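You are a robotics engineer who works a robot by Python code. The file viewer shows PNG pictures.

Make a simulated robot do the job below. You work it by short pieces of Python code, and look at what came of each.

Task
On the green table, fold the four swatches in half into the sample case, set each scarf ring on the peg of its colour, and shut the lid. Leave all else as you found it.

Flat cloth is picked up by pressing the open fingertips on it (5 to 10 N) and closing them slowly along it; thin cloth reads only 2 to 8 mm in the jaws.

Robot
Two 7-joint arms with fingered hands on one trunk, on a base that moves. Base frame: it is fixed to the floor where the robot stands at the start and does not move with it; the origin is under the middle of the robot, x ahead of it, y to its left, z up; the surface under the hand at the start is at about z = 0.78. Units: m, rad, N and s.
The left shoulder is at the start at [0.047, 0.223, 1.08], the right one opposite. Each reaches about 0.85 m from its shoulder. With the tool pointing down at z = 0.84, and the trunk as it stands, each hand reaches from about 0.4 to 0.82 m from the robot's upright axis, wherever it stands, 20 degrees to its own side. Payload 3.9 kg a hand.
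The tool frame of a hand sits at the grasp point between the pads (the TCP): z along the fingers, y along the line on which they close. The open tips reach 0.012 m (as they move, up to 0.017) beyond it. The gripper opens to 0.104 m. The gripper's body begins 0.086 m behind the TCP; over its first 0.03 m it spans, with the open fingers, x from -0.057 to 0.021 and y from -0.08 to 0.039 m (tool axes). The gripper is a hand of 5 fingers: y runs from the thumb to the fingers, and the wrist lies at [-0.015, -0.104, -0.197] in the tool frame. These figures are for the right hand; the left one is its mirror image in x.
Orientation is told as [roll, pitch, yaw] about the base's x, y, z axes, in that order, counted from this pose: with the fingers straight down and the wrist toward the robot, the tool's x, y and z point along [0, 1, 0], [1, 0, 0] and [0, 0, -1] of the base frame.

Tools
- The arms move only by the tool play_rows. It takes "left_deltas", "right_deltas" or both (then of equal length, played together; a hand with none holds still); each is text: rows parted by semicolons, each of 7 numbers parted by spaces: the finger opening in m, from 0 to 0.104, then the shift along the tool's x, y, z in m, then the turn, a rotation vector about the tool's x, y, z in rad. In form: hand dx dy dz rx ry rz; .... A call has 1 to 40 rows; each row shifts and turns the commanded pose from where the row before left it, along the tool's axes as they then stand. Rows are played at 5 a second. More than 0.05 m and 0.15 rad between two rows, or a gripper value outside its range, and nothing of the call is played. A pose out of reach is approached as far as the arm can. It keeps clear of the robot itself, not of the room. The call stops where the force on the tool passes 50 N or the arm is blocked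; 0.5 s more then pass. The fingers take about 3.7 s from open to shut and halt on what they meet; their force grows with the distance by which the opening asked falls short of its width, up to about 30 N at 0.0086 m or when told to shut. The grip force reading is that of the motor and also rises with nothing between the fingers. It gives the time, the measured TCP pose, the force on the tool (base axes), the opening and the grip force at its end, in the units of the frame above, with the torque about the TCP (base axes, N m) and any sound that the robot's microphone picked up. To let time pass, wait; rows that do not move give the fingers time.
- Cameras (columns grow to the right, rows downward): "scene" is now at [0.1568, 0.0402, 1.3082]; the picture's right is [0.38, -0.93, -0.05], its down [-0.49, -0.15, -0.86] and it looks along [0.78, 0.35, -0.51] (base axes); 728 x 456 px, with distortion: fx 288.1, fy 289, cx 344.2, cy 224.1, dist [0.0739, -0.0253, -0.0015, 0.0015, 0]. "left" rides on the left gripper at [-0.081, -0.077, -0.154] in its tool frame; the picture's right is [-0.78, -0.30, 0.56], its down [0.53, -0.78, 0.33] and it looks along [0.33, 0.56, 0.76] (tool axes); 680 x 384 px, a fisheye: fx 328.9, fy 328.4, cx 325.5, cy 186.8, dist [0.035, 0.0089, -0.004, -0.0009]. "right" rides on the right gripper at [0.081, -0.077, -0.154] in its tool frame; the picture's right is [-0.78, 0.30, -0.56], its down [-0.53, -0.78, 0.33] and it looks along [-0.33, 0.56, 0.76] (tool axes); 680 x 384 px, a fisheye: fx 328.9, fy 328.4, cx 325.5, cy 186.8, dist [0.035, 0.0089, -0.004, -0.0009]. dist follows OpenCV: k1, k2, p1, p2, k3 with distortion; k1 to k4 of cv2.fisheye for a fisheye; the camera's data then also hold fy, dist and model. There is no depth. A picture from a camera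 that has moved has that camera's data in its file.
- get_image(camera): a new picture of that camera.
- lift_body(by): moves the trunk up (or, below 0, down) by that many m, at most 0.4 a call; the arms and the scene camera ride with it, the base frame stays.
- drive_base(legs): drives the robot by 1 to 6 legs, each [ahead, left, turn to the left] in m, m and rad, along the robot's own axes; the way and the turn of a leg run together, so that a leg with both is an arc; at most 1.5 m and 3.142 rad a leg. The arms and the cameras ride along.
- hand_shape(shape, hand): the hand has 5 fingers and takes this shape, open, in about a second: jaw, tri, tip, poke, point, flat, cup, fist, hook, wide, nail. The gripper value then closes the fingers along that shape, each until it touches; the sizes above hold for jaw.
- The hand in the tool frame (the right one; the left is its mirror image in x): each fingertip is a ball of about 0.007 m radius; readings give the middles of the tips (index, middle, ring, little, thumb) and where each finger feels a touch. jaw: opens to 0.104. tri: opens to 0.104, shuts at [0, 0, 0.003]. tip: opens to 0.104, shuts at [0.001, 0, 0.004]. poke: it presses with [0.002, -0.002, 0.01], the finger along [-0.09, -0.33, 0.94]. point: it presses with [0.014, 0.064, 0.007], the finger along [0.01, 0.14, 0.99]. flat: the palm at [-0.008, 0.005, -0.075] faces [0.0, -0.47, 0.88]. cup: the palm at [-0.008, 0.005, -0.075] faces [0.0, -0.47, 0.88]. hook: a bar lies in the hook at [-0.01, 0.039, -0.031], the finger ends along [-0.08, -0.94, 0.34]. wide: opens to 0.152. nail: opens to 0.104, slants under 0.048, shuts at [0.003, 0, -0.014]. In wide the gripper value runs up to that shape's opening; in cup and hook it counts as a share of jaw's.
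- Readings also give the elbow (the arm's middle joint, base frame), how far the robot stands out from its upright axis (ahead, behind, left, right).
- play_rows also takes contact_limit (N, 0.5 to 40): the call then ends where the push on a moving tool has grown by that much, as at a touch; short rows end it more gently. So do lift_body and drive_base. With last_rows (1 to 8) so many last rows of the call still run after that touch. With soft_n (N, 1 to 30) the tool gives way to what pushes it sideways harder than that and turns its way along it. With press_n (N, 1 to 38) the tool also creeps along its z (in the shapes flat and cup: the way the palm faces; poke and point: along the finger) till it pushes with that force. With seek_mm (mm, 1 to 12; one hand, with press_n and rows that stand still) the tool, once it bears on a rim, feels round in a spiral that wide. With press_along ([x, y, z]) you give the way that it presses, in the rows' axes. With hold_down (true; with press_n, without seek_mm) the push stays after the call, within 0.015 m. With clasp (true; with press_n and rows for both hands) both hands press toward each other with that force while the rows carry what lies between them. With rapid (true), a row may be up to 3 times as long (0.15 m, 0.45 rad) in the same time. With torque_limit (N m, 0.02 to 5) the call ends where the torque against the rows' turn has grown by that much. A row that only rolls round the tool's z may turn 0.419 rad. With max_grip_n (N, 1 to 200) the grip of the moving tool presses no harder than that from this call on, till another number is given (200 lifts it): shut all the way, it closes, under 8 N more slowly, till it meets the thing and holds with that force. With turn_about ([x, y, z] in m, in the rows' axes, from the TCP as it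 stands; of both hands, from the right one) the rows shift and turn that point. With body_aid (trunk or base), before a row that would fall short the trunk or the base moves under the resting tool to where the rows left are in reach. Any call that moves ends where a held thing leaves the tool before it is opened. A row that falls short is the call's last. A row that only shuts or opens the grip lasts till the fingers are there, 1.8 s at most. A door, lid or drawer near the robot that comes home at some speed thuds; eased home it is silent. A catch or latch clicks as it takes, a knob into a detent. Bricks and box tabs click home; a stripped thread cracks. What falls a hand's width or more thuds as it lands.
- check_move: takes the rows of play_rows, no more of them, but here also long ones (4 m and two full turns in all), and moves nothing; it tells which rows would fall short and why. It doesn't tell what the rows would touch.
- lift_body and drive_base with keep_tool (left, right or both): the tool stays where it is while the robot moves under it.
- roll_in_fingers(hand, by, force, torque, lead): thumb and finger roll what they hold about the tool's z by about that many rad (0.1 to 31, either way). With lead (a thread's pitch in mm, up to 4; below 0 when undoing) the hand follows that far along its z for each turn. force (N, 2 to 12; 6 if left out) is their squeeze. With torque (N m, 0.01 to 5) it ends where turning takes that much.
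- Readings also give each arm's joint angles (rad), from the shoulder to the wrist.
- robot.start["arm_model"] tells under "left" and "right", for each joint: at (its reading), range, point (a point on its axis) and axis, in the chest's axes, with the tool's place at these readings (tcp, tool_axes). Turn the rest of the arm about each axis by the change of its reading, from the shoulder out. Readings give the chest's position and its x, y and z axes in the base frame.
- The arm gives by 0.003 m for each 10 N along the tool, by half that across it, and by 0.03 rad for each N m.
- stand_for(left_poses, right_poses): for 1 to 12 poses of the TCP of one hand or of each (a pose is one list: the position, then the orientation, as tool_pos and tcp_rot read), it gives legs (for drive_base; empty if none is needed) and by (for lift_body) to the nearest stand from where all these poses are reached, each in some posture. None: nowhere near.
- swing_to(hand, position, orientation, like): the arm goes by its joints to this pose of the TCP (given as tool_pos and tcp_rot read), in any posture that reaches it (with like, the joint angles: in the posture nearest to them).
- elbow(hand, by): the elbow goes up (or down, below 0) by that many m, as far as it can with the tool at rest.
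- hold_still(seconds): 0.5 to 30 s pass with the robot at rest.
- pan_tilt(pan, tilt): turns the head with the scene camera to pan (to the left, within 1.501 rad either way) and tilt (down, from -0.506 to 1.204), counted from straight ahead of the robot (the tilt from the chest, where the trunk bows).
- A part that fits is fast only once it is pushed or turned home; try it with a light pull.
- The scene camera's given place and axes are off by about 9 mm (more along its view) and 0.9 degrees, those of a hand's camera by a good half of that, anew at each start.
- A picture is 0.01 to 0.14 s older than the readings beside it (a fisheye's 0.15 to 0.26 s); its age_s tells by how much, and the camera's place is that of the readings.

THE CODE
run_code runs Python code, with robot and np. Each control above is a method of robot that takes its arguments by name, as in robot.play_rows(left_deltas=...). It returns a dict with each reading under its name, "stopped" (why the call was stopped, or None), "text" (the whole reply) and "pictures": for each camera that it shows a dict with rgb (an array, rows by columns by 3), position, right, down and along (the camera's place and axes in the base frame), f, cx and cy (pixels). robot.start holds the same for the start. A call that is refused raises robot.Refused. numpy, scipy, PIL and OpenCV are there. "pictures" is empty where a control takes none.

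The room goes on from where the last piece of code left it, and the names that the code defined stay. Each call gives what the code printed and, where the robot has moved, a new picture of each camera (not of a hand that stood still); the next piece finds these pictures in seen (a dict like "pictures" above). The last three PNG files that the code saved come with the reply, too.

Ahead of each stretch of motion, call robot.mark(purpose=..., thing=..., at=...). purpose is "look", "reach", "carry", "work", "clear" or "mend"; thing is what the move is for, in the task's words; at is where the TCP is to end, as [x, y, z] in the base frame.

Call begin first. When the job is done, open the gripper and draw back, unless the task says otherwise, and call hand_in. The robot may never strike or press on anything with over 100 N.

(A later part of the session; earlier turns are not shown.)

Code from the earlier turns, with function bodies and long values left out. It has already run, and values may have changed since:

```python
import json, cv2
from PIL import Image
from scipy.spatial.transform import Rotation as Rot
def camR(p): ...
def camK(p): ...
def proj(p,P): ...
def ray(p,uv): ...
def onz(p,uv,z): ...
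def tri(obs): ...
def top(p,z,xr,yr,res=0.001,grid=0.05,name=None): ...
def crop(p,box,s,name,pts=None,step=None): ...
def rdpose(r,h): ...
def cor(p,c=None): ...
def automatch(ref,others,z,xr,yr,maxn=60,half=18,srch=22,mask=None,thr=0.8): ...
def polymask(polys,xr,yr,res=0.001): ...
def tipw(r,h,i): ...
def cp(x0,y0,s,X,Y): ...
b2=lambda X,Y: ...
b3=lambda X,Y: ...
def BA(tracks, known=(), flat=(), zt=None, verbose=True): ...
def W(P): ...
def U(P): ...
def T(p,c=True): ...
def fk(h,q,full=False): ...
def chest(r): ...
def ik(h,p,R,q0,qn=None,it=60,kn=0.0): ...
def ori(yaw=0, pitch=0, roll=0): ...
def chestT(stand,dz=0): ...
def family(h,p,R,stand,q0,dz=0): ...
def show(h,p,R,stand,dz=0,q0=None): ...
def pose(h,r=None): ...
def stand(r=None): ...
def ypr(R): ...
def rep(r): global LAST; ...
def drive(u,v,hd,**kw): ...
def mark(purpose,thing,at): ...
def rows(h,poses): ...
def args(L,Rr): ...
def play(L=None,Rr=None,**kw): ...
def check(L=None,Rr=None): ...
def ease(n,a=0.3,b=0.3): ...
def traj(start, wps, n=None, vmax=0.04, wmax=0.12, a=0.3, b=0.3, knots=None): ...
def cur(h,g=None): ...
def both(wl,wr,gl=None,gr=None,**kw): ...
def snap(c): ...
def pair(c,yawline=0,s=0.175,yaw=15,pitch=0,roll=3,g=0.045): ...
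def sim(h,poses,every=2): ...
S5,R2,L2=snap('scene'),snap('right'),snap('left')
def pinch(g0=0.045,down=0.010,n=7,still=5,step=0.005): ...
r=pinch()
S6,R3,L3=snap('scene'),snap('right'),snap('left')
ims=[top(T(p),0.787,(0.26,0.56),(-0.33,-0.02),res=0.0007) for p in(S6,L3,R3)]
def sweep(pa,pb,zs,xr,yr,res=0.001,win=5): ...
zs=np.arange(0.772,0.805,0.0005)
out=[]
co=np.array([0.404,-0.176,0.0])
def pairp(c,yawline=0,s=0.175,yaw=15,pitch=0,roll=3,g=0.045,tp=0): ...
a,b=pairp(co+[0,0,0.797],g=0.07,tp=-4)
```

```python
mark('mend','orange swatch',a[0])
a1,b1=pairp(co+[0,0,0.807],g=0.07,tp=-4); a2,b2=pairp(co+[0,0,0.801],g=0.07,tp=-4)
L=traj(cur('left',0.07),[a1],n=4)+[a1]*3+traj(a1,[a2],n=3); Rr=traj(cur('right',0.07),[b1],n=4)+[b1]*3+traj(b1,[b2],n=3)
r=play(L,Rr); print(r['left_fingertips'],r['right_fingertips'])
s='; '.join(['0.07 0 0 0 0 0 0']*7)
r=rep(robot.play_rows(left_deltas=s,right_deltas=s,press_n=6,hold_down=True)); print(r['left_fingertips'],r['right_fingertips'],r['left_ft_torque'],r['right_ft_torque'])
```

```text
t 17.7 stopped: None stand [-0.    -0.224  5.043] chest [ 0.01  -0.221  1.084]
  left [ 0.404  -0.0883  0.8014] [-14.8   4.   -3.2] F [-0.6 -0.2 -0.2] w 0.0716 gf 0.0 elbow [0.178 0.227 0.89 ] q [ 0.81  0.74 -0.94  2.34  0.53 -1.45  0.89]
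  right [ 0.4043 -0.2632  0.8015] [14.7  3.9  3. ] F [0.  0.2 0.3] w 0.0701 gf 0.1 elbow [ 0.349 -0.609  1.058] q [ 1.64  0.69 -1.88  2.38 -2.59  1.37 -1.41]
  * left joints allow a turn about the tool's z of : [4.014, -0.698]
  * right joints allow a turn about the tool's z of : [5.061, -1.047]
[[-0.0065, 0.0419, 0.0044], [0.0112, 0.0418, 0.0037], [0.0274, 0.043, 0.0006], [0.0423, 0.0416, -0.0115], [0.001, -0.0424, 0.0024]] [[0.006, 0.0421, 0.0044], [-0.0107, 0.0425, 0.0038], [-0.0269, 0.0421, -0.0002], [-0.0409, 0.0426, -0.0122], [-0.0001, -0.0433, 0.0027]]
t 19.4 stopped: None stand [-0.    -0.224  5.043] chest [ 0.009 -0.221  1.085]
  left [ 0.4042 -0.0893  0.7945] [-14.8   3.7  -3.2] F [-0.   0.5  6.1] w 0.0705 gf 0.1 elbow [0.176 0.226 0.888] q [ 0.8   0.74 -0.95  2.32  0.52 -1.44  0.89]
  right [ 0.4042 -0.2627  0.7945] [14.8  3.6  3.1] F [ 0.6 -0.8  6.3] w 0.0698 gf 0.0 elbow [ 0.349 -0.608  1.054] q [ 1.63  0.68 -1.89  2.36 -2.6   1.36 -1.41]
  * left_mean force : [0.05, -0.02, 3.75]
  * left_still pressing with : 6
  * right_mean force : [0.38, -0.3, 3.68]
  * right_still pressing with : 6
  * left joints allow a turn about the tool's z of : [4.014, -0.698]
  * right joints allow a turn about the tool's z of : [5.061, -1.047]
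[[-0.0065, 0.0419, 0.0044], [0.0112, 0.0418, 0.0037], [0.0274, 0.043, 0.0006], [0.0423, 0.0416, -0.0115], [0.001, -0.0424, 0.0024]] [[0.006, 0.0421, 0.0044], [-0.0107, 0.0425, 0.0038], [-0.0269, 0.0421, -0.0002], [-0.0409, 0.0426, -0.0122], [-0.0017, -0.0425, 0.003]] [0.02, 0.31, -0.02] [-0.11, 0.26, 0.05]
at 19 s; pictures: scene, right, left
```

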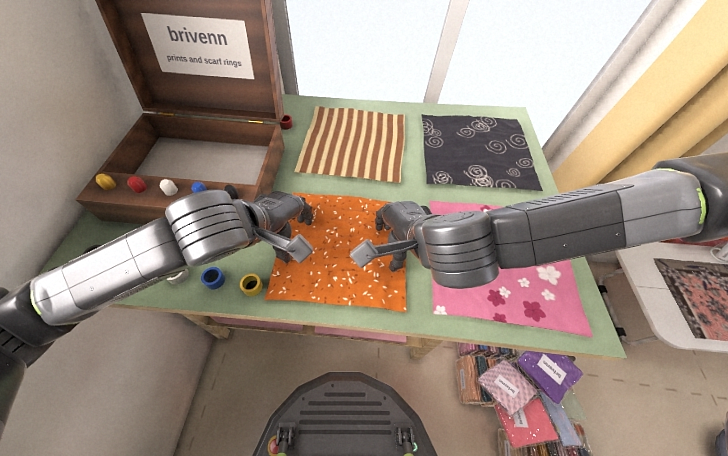

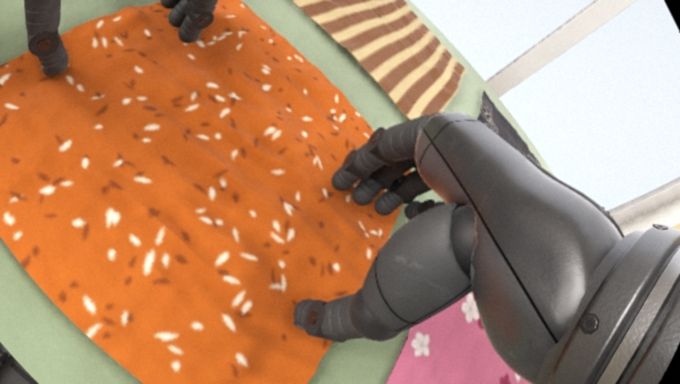

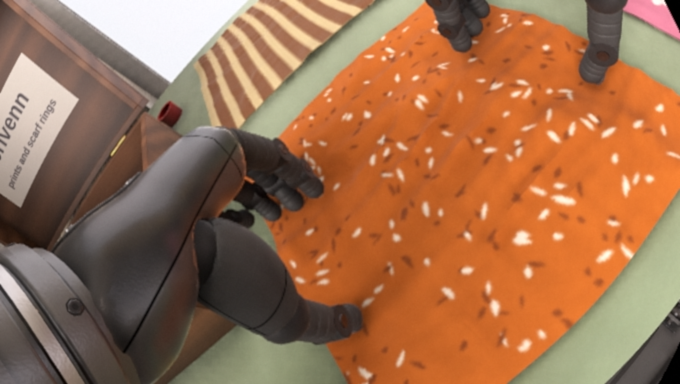

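```python
def cop(r):
    for h in('left','right'):
        P,R=rdpose(r,h); F=R.T@np.array(r[h+'_force']); M=R.T@np.array(r[h+'_ft_torque'])
        z=0.011
        print('  cop',h,'F',F.round(1),'y',round((M[0]+z*F[1])/F[2],4) if abs(F[2])>1 else None,'x',round((z*F[0]-M[1])/F[2],4) if abs(F[2])>1 else None,'tips',np.round(r[h+'_fingertips'],4)[[0,1,4]].tolist())
cop(r)
d=np.radians(3.0)/3
s='; '.join(['0.07 0 0 0 %.5f 0 0'%d]*3+['0.07 0 0 0 0 0 0']*4)
r=rep(robot.play_rows(left_deltas=s,right_deltas=s,press_n=8,hold_down=True)); cop(r)
```

```text
cop left F [ 0.2  0.3 -6.1] y -0.0514 x -0.0006 tips [[-0.0065, 0.0419, 0.0044], [0.0112, 0.0418, 0.0037], [0.001, -0.0424, 0.0024]]
  cop right F [-0.6  0.7 -6.3] y -0.0463 x 0.0038 tips [[0.006, 0.0421, 0.0044], [-0.0107, 0.0425, 0.0038], [-0.0017, -0.0425, 0.003]]
t 21.1 stopped: None stand [-0.    -0.224  5.043] chest [ 0.009 -0.221  1.085]
  left [ 0.4049 -0.0892  0.7922] [-14.9   1.   -3.1] F [-0.5  1.2  7.4] w 0.0696 gf 0.1 elbow [0.183 0.222 0.889] q [ 0.82  0.72 -0.95  2.29  0.57 -1.47  0.87]
  right [ 0.4051 -0.2626  0.7924] [15.   1.   2.9] F [ 1.3 -1.   9.9] w 0.0706 gf 0.1 elbow [ 0.35  -0.607  1.058] q [ 1.64  0.68 -1.88  2.33 -2.53  1.33 -1.44]
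  * left_mean force : [-0.63, 0.78, 6.61]
  * left_still pressing with : 8
  * right_mean force : [1.2, -0.98, 6.58]
  * right_still pressing with : 8
  * left joints allow a turn about the tool's z of : [4.014, -0.698]
  * right joints allow a turn about the tool's z of : [5.061, -1.047]
  cop left F [ 0.6 -0.6 -7.5] y -0.0166 x -0.0008 tips [[-0.0065, 0.0419, 0.0044], [0.0112, 0.0418, 0.0037], [0.001, -0.0424, 0.0024]]
  cop right F [-0.8  1.2 -9.9] y -0.0438 x -0.0031 tips [[0.006, 0.0421, 0.0044], [-0.0107, 0.0425, 0.0038], [-0.0001, -0.0421, 0.0026]]
at 21 s; pictures: scene
```

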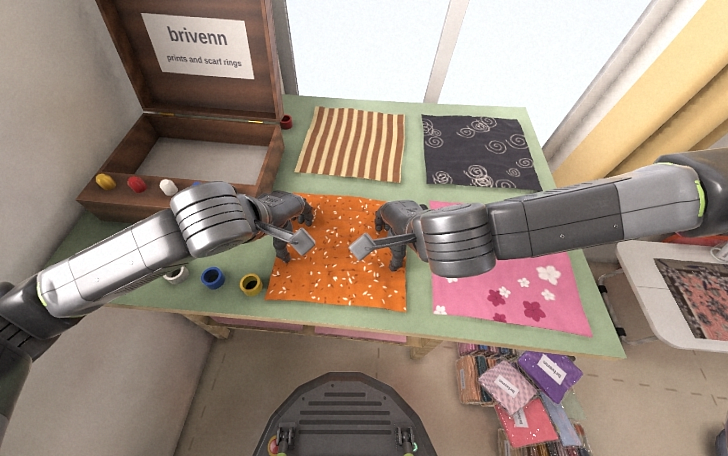

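```python
def prs(gs,dl=0,dr=0,dzl=0,dzr=0,n=8,nt=1,**kw):
    f=lambda d,dz:'; '.join('%.4f 0 0 %.5f %.5f 0 0'%(g,dz/len(gs),-np.radians(d)/nt if i<nt else 0) for i,g in enumerate(gs))
    r=rep(robot.play_rows(left_deltas=f(dl,dzl),right_deltas=f(dr,dzr),press_n=n,hold_down=True,**kw)); cop(r); return r
r=prs([0.07]*3,dl=-0.2,dr=-0.7)
mark('work','orange swatch',(0.404,-0.0885,0.792))
r=prs([0.066,0.062,0.058,0.058])
```

```text
t 22.2 stopped: None stand [-0.    -0.224  5.043] chest [ 0.009 -0.221  1.085]
  left [ 0.404  -0.0893  0.7924] [-15.    0.8  -3. ] F [-2.8  1.1  8. ] w 0.0685 gf 5.5 elbow [0.184 0.221 0.889] q [ 0.82  0.71 -0.95  2.29  0.57 -1.48  0.87]
  right [ 0.4053 -0.2628  0.7922] [15.1  0.6  2.9] F [ 0.6 -2.5  9.1] w 0.0706 gf 0.1 elbow [ 0.35  -0.607  1.058] q [ 1.64  0.68 -1.88  2.33 -2.52  1.32 -1.45]
  * left_mean force : [-0.79, 0.77, 8.1]
  * left_still pressing with : 8
  * right_mean force : [0.9, -1.5, 8.1]
  * right_still pressing with : 8
  * left joints allow a turn about the tool's z of : [4.014, -0.698]
  * right joints allow a turn about the tool's z of : [5.061, -1.047]
  cop left F [-0.1 -2.9 -8. ] y -0.0224 x 0.0058 tips [[-0.0065, 0.0381, 0.0044], [0.0112, 0.0418, 0.0037], [0.0001, -0.0414, 0.003]]
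  cop right F [-2.1  0.1 -9.2] y -0.0039 x -0.0029 tips [[0.006, 0.0421, 0.0044], [-0.0107, 0.0425, 0.0038], [-0.0001, -0.0421, 0.0026]]
t 25.1 stopped: None stand [-0.    -0.224  5.043] chest [ 0.009 -0.221  1.085]
  left [ 0.4055 -0.0899  0.7926] [-14.9   1.   -3. ] F [ 2.6  0.3 10.7] w 0.0571 gf 0.1 elbow [0.185 0.221 0.889] q [ 0.82  0.71 -0.95  2.29  0.57 -1.48  0.87]
  right [ 0.4042 -0.2629  0.7912] [15.1  0.5  3. ] F [1.9 1.6 2.6] w 0.0429 gf 13.8 elbow [ 0.35  -0.607  1.057] q [ 1.64  0.68 -1.88  2.33 -2.52  1.32 -1.45]
  * left_mean force : [-0.68, 0.3, 7.86]
  * left_still pressing with : 8
  * right_mean force : [1.55, 0.99, 7.66]
  * right_still pressing with : 8
  * left joints allow a turn about the tool's z of : [4.014, -0.698]
  * right joints allow a turn about the tool's z of : [5.061, -1.047]
  cop left F [  0.4   2.6 -10.7] y -0.025 x -0.0029 tips [[-0.0061, 0.0348, 0.0037], [0.0109, 0.0359, 0.0036], [-0.0003, -0.0348, 0.0025]]
  cop right F [ 1.1  2.3 -2.5] y 0.048 x 0.01 tips [[0.0056, 0.0222, 0.0014], [-0.0101, 0.0319, 0.0016], [0.0012, -0.0192, -0.0003]]
at 25 s; pictures: scene, right, left
```

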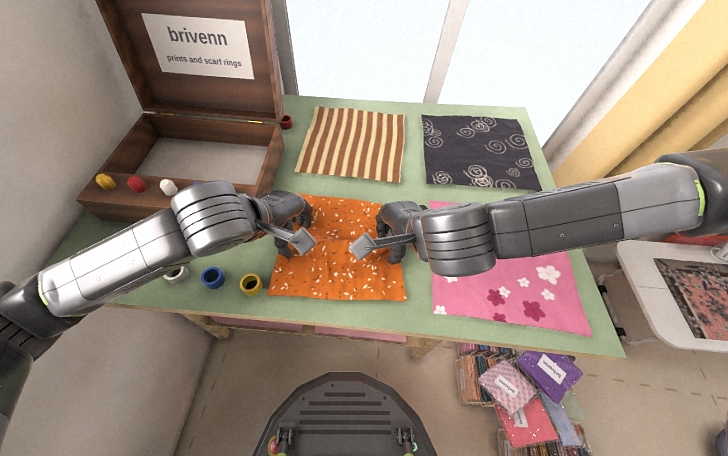

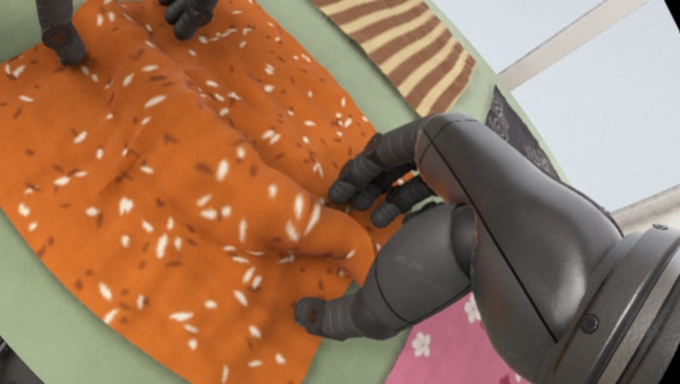

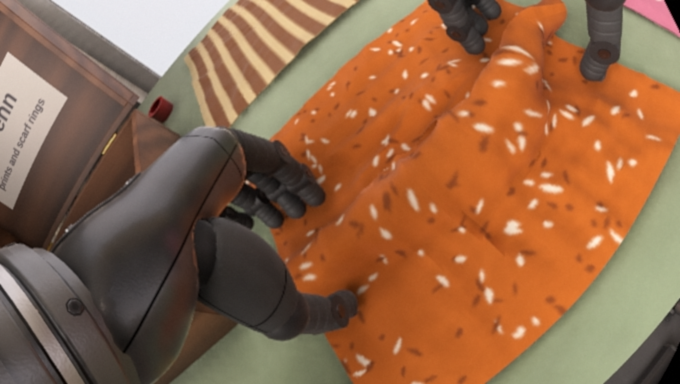

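```python
def hands(name='a.png',s=3):
    l,rr=snap('left'),snap('right')
    a=cv2.resize(l['rgb'][100:360,210:450],None,fx=s,fy=s,interpolation=cv2.INTER_CUBIC); b=cv2.resize(rr['rgb'][100:360,200:440],None,fx=s,fy=s,interpolation=cv2.INTER_CUBIC)
    Image.fromarray(np.hstack([a,b])).save(name); return l,rr
l,rr=hands()
```

```text
at 26 s; pictures: a.png
```

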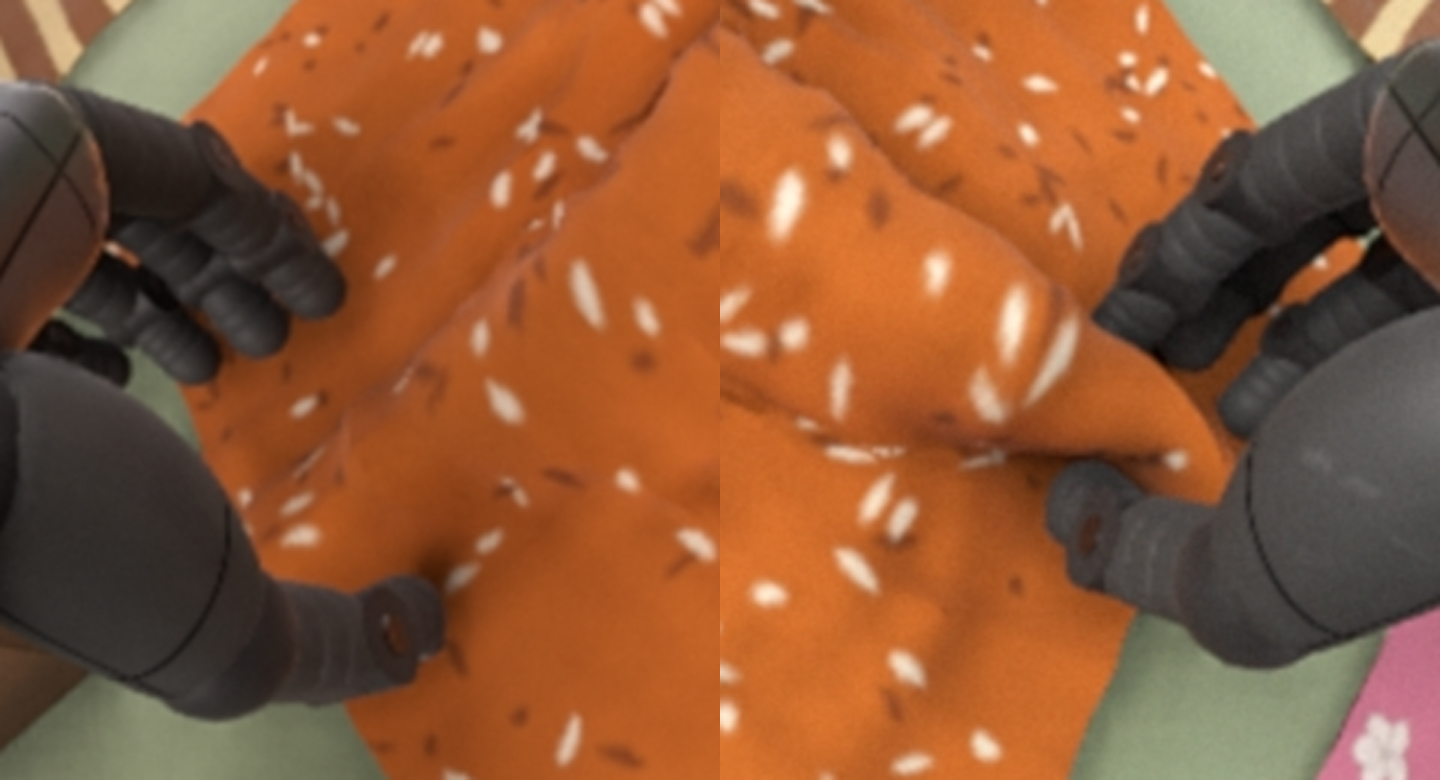

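```python
def prs2(gl,gr,dl=0,dr=0,dzl=0,dzr=0,n=8,nt=1,**kw):
    f=lambda gs,d,dz:'; '.join('%.4f 0 0 %.5f %.5f 0 0'%(g,dz/len(gs),-np.radians(d)/nt if i<nt else 0) for i,g in enumerate(gs))
    r=rep(robot.play_rows(left_deltas=f(gl,dl,dzl),right_deltas=f(gr,dr,dzr),press_n=n,hold_down=True,**kw)); cop(r); return r
r=prs2([0.053,0.049,0.045,0.041],[0.038,0.034,0.030,0.026],dl=-0.25,dr=0.5)
l,rr=hands()
```

```text
t 27.9 stopped: None stand [-0.    -0.224  5.043] chest [ 0.009 -0.221  1.085]
  left [ 0.4067 -0.0901  0.7927] [-14.9   1.3  -3.1] F [ 3.9 -1.2 10.1] w 0.0406 gf 0.0 elbow [0.184 0.221 0.888] q [ 0.82  0.71 -0.95  2.29  0.56 -1.47  0.87]
  right [ 0.407  -0.2622  0.7913] [15.1  1.6  3. ] F [ 2.7  1.2 10.7] w 0.0207 gf 1.6 elbow [ 0.35  -0.607  1.056] q [ 1.63  0.68 -1.88  2.33 -2.56  1.33 -1.44]
  * left_mean force : [1.45, -0.18, 7.21]
  * left_still pressing with : 8
  * right_mean force : [2.28, 1.9, 7.5]
  * right_still pressing with : 8
  * left joints allow a turn about the tool's z of : [4.014, -0.698]
  * right joints allow a turn about the tool's z of : [5.061, -1.047]
  cop left F [ -0.7   4.2 -10. ] y -0.0126 x 0.0002 tips [[-0.0058, 0.0276, 0.0038], [0.0112, 0.03, 0.004], [-0.0003, -0.0272, 0.0036]]
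  cop right F [  1.    3.2 -10.6] y 0.0071 x -0.0072 tips [[0.0065, 0.0146, 0.0033], [-0.0103, 0.0213, 0.0025], [0.0005, -0.0096, 0.0015]]
at 28 s; pictures: scene, right, left, a.png
```

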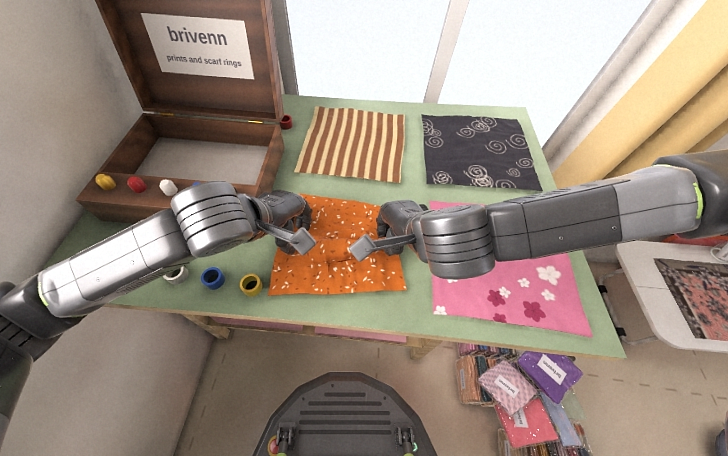

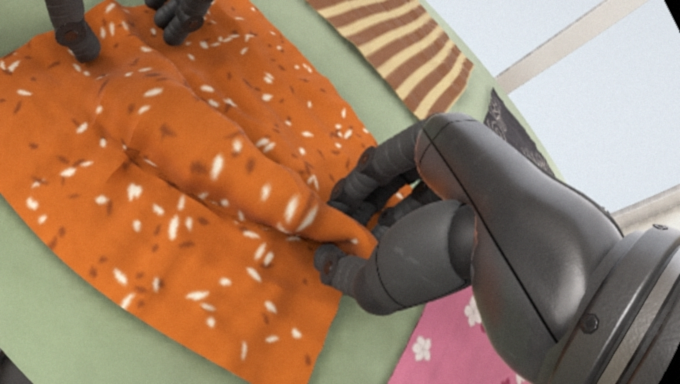

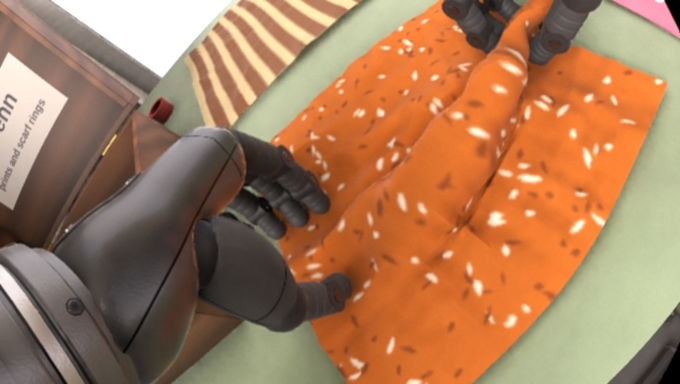

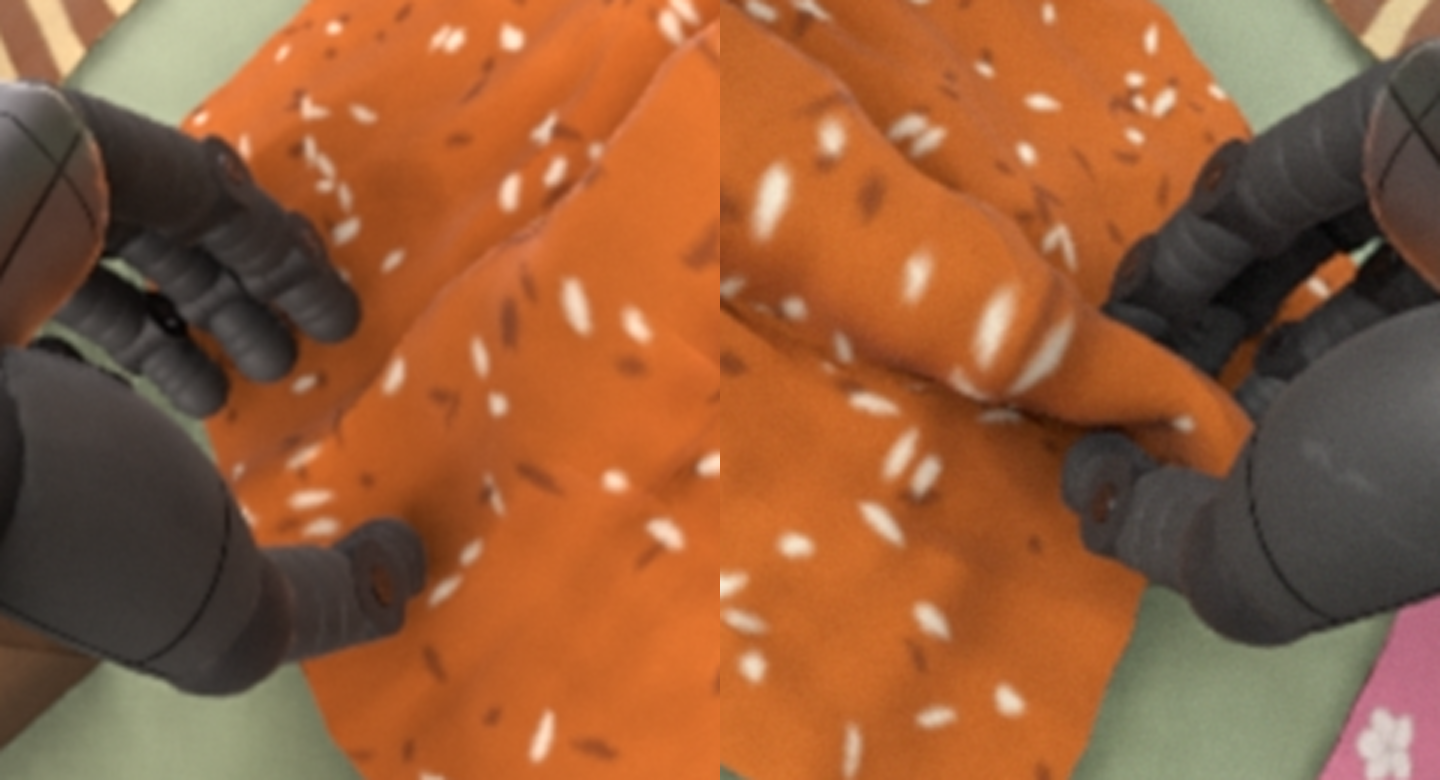

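```python
r=prs2([0.036,0.032,0.028,0.024,0.020],[0.016,0.012,0.008,0.004,0.0],dl=-0.2,dr=0.0)
l,rr=hands()
```

```text
t 29.8 stopped: None stand [-0.    -0.224  5.043] chest [ 0.009 -0.222  1.085]
  left [ 0.4053 -0.0912  0.7911] [-15.    1.2  -3.1] F [ 1.   0.1 10.7] w 0.0166 gf 0.0 elbow [0.184 0.221 0.887] q [ 0.82  0.71 -0.95  2.29  0.56 -1.47  0.87]
  right [ 0.4061 -0.2634  0.7915] [14.9  1.5  3. ] F [ 2.2 -1.6  7.9] w 0.0063 gf 30.8 elbow [ 0.35  -0.607  1.056] q [ 1.63  0.68 -1.88  2.33 -2.55  1.33 -1.44]
  * left_mean force : [2.08, -0.72, 7.02]
  * left_still pressing with : 8
  * right_mean force : [1.49, -0.94, 8.41]
  * right_still pressing with : 8
  * left joints allow a turn about the tool's z of : [4.014, -0.698]
  * right joints allow a turn about the tool's z of : [5.061, -1.047]
  cop left F [ -0.2   1.2 -10.7] y 0.006 x 0.0045 tips [[-0.0069, 0.0139, 0.0031], [0.0115, 0.0148, 0.0027], [0.0006, -0.0112, 0.0019]]
  cop right F [-1.7  2.  -7.9] y 0.0175 x 0.0023 tips [[0.0093, 0.0103, 0.0037], [-0.0101, 0.0112, 0.0027], [-0.0002, 0.0034, -0.0019]]
at 30 s; pictures: scene, right, left, a.png
```

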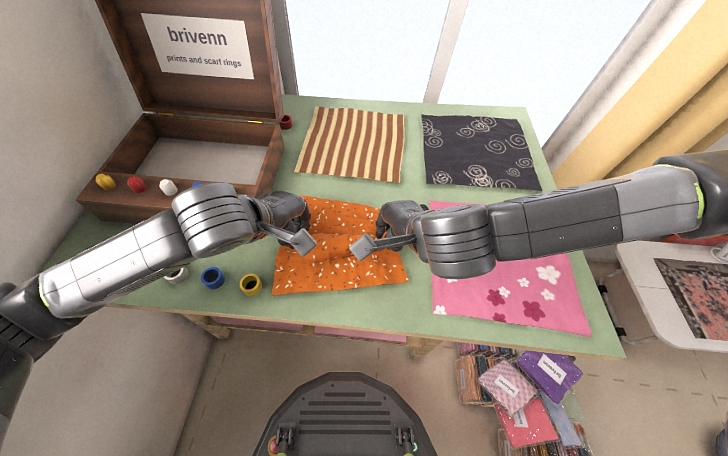

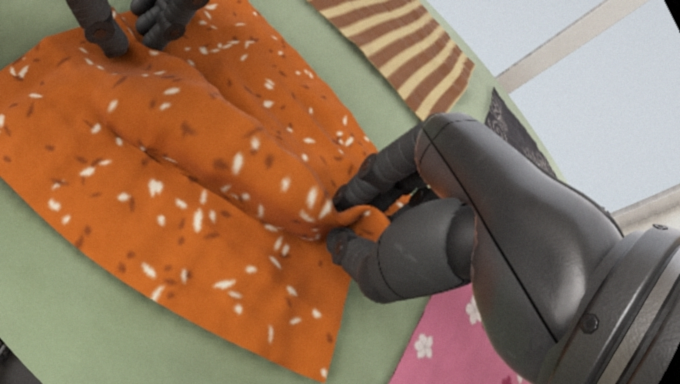

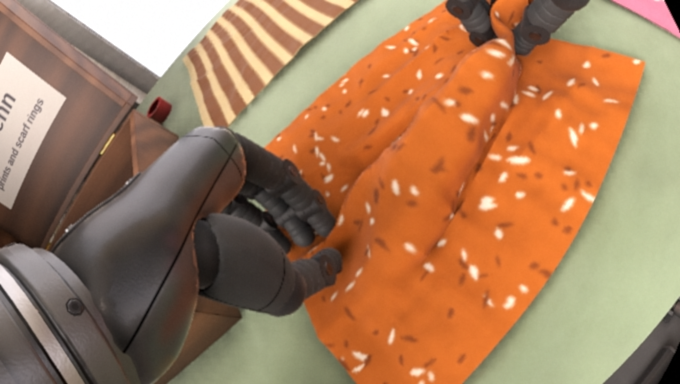

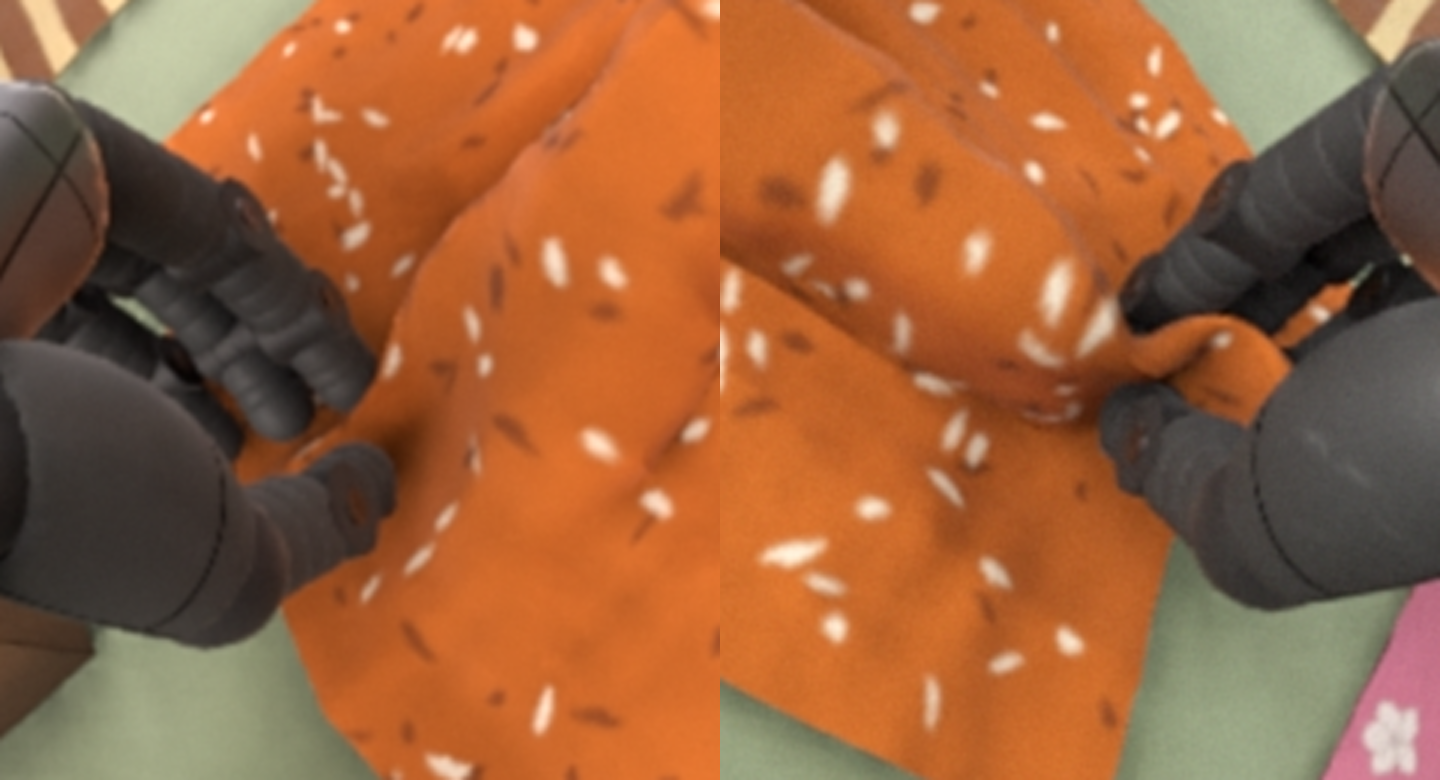

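```python
r=prs2([0.012,0.008,0.004,0.0,0.0],[0.0]*5)
l,rr=hands()
```

```text
t 32.9 stopped: None stand [-0.    -0.224  5.043] chest [ 0.009 -0.221  1.085]
  left [ 0.4061 -0.0897  0.7917] [-15.1   1.3  -3. ] F [ 2.7  0.4 10.1] w 0.0029 gf 30.2 elbow [0.184 0.221 0.888] q [ 0.82  0.71 -0.95  2.29  0.56 -1.47  0.87]
  right [ 0.4053 -0.2604  0.7921] [15.2  1.4  3.2] F [-0.1  2.5  7.6] w 0.0034 gf 29.9 elbow [ 0.35  -0.606  1.056] q [ 1.63  0.68 -1.88  2.33 -2.55  1.33 -1.44]
  * left_mean force : [2.0, -0.8, 7.64]
  * left_still pressing with : 8
  * right_mean force : [-0.31, 3.06, 8.24]
  * right_still pressing with : 8
  * left joints allow a turn about the tool's z of : [4.014, -0.698]
  * right joints allow a turn about the tool's z of : [5.061, -1.047]
  cop left F [  0.6   2.8 -10.1] y 0.0144 x 0.0005 tips [[-0.0059, 0.007, 0.0036], [0.0103, 0.0079, 0.0025], [-0.0004, 0.0024, -0.0021]]
  cop right F [ 2.8  0.7 -7.4] y 0.012 x 0.0014 tips [[0.0061, 0.0102, 0.0037], [-0.0125, 0.0108, 0.0026], [-0.0027, 0.0033, -0.0017]]
at 33 s; pictures: scene, left, a.png
```

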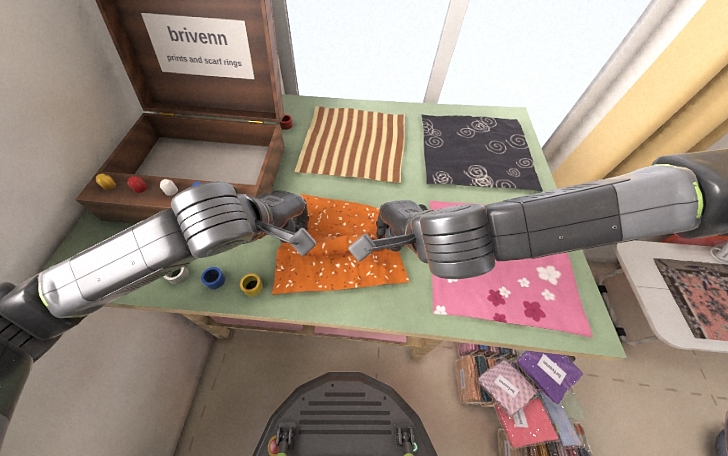

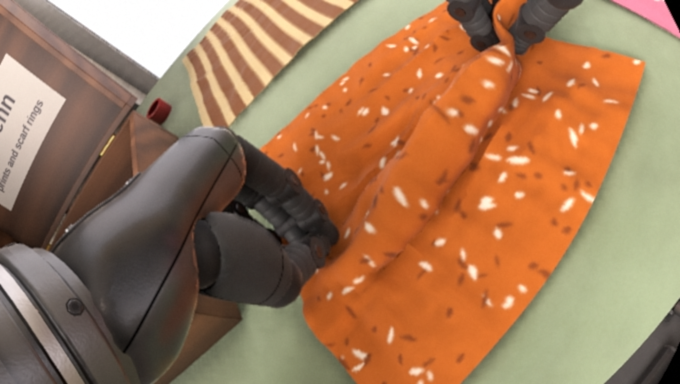

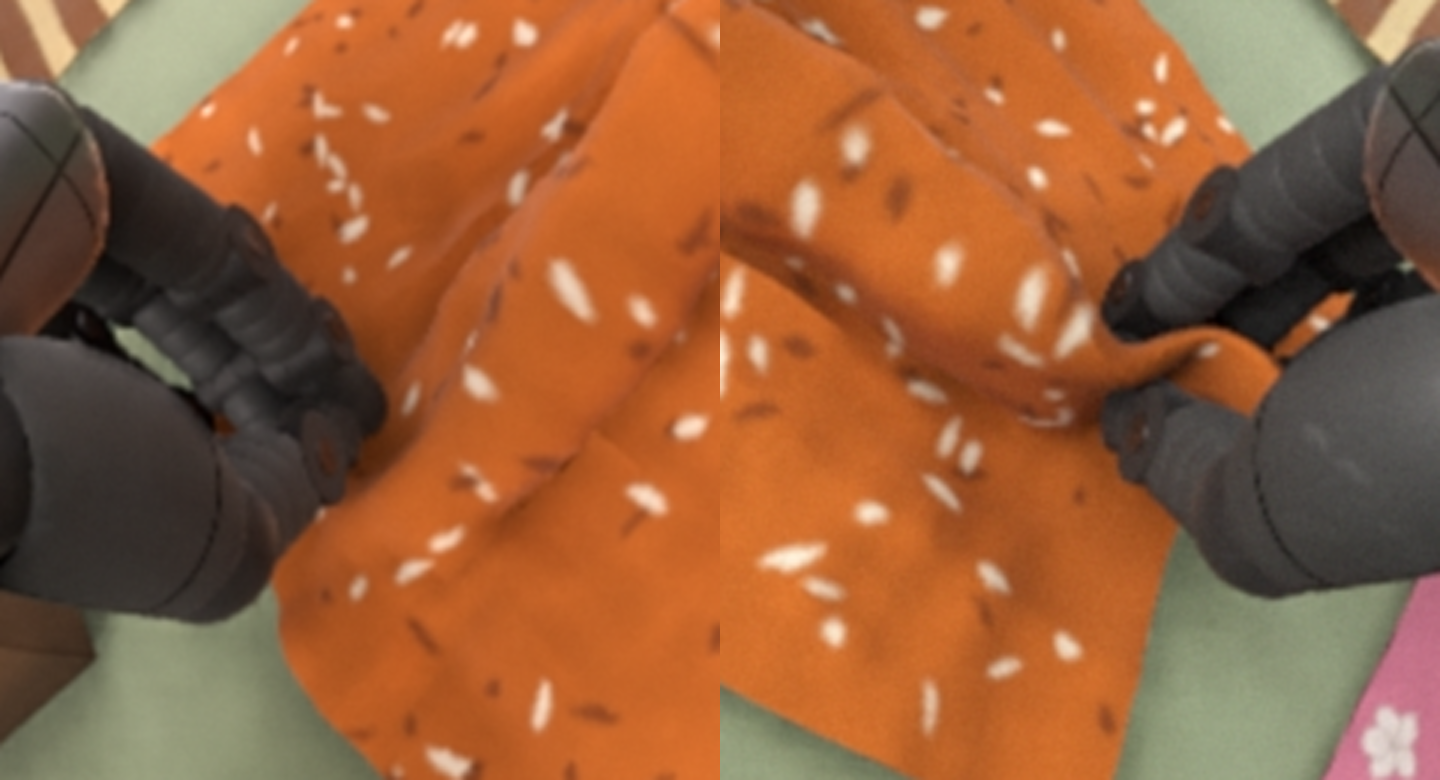

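```python
mark('work','orange swatch',(0.406,-0.09,0.807))
def up(h,dz,n,g): p,R=pose(h); return traj((p,R,g),[(p+[0,0,dz],R,g)],n=n)
r=play(up('left',0.016,3,0),up('right',0.016,3,0)); cop(r)
l,rr=hands()
```

```text
t 34.1 stopped: None stand [-0.    -0.224  5.043] chest [ 0.01  -0.221  1.084]
  left [ 0.4046 -0.0891  0.8029] [-15.    0.5  -3.1] F [-0.1 -0.5 -0.5] w 0.0 gf 29.9 elbow [0.188 0.22  0.892] q [ 0.84  0.71 -0.93  2.31  0.6  -1.51  0.87]
  right [ 0.405  -0.2624  0.8046] [15.1  0.9  3. ] F [-0.1  0.2  0.1] w 0.003 gf 30.2 elbow [ 0.349 -0.608  1.064] q [ 1.66  0.68 -1.86  2.35 -2.49  1.34 -1.46]
  * left joints allow a turn about the tool's z of : [4.014, -0.698]
  * right joints allow a turn about the tool's z of : [5.061, -1.047]
  cop left F [-0.5  0.   0.5] y None x None tips [[-0.0072, 0.0061, 0.0036], [0.0113, 0.0074, 0.0038], [-0.0006, 0.002, -0.0024]]
  cop right F [ 0.2 -0.  -0.1] y None x None tips [[0.0069, 0.0093, 0.0048], [-0.012, 0.0126, 0.0044], [-0.0022, 0.0044, -0.0019]]
at 34 s; pictures: scene, right, left, a.png
```

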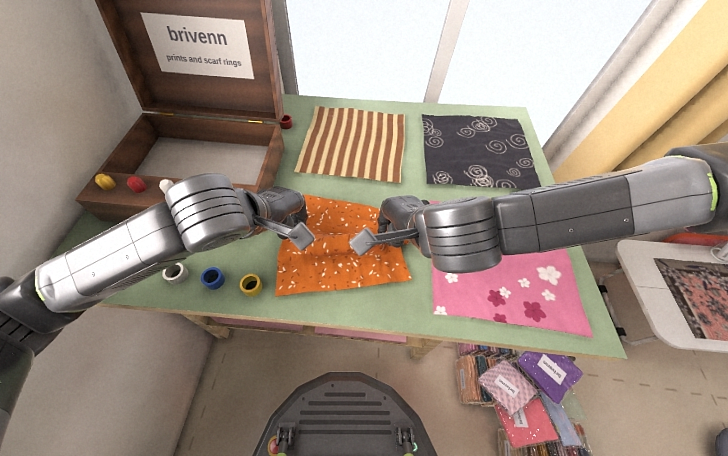

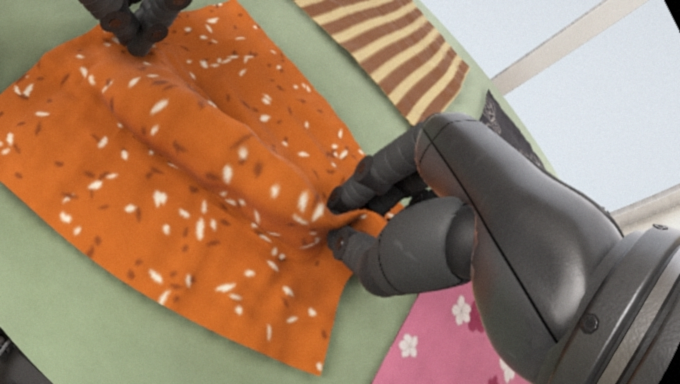

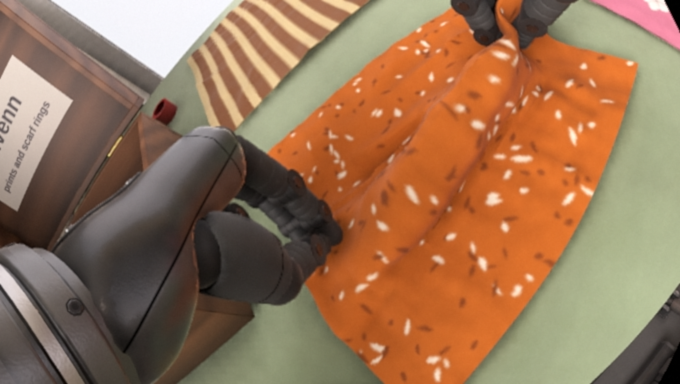

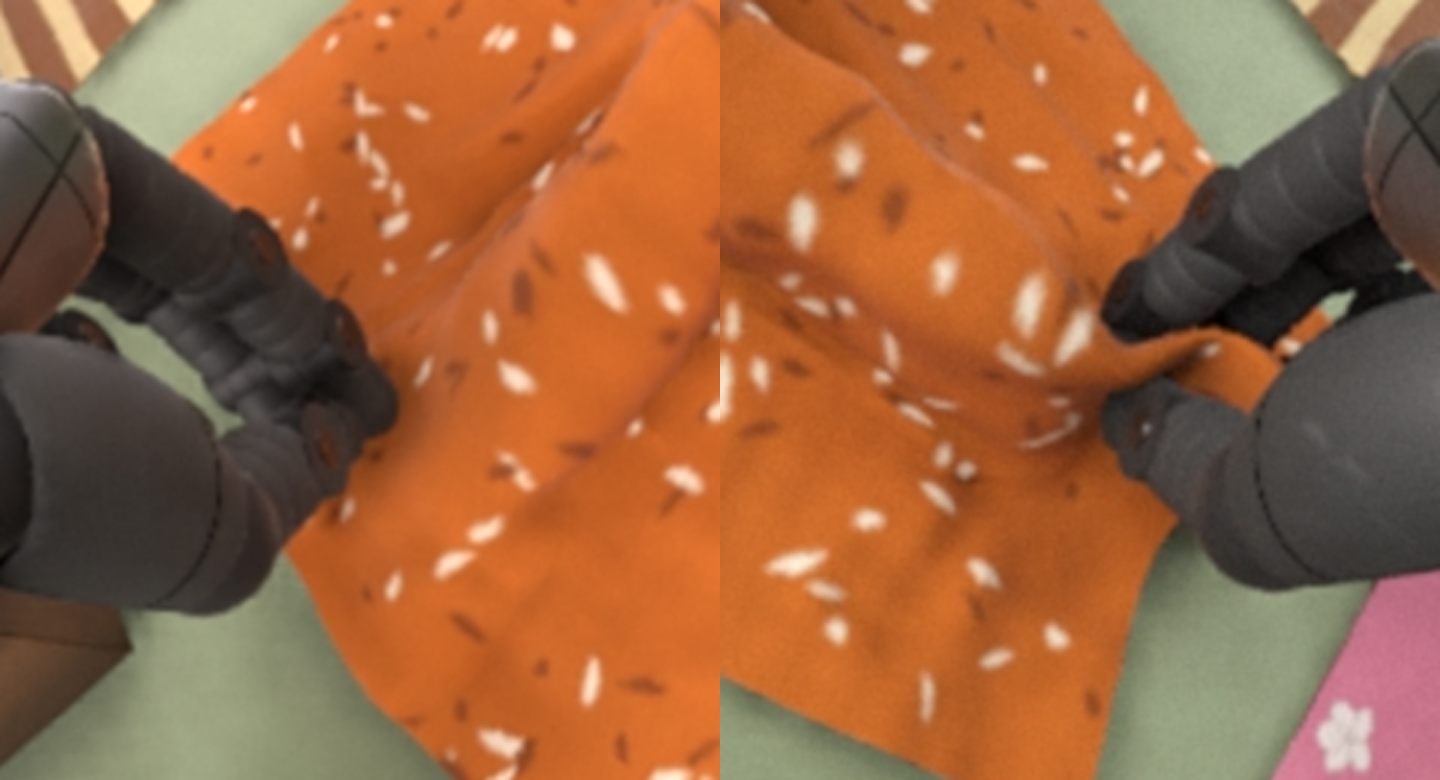

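```python
S7=snap('scene')
ims=[top(T(p),0.787,(0.26,0.56),(-0.33,-0.02),res=0.0007) for p in(L2,l,rr)]
Image.fromarray(np.hstack(ims)).save('a.png')
ims=[top(T(p),z,(0.28,0.54),(-0.19,-0.04),res=0.0004,grid=0.02) for p,z in((R2,0.787),(rr,0.787),(rr,0.80),(l,0.80))]
Image.fromarray(np.hstack(ims)).save('b.png')
zs=np.arange(0.778,0.83,0.001)
Z,Q=sweep(l,rr,zs,(0.28,0.54),(-0.31,-0.04),win=4)
c=cv2.applyColorMap(np.clip((Z-0.78)/0.04*255,0,255).astype(np.uint8),cv2.COLORMAP_JET)[...,::-1].copy(); c[Q<0.6]=0
Image.fromarray(cv2.resize(c,None,fx=2,fy=2)).save('c.png')
print(np.where(Q>0.6,Z,np.nan)[100:200:8,30:150:10].round(3))
```

```text
[[  nan   nan   nan   nan   nan 0.786 0.787 0.785 0.788 0.789   nan 0.789]
 [  nan   nan   nan   nan   nan 0.787 0.785 0.789 0.793   nan   nan   nan]
 [0.81  0.811   nan   nan   nan   nan   nan   nan 0.797   nan   nan   nan]
 [  nan   nan 0.809 0.811 0.812   nan   nan   nan   nan   nan   nan   nan]
 [  nan   nan 0.811 0.799 0.8     nan   nan   nan   nan   nan   nan 0.823]
 [  nan   nan   nan 0.8   0.801   nan 0.811 0.816   nan   nan   nan 0.824]
 [  nan 0.794 0.796   nan   nan 0.81  0.811 0.816 0.816 0.815   nan 0.824]
 [0.794 0.795 0.796 0.798 0.802 0.81  0.811 0.813 0.814 0.807 0.809 0.808]
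 [0.795 0.795 0.796 0.796 0.8   0.801 0.794 0.812 0.806 0.807 0.794 0.791]
 [  nan 0.79  0.793 0.796 0.799 0.8   0.793 0.787 0.787 0.79  0.787 0.786]
 [0.789 0.789 0.789 0.791 0.793 0.787 0.788 0.788 0.787 0.787 0.785 0.786]
 [0.789 0.789 0.79  0.791 0.791 0.788 0.788 0.787 0.786 0.786 0.785 0.785]
 [0.789 0.789 0.791 0.792 0.792 0.789 0.787 0.786 0.785 0.785 0.785 0.785]]
at 34 s; pictures: a.png, b.png, c.png
```

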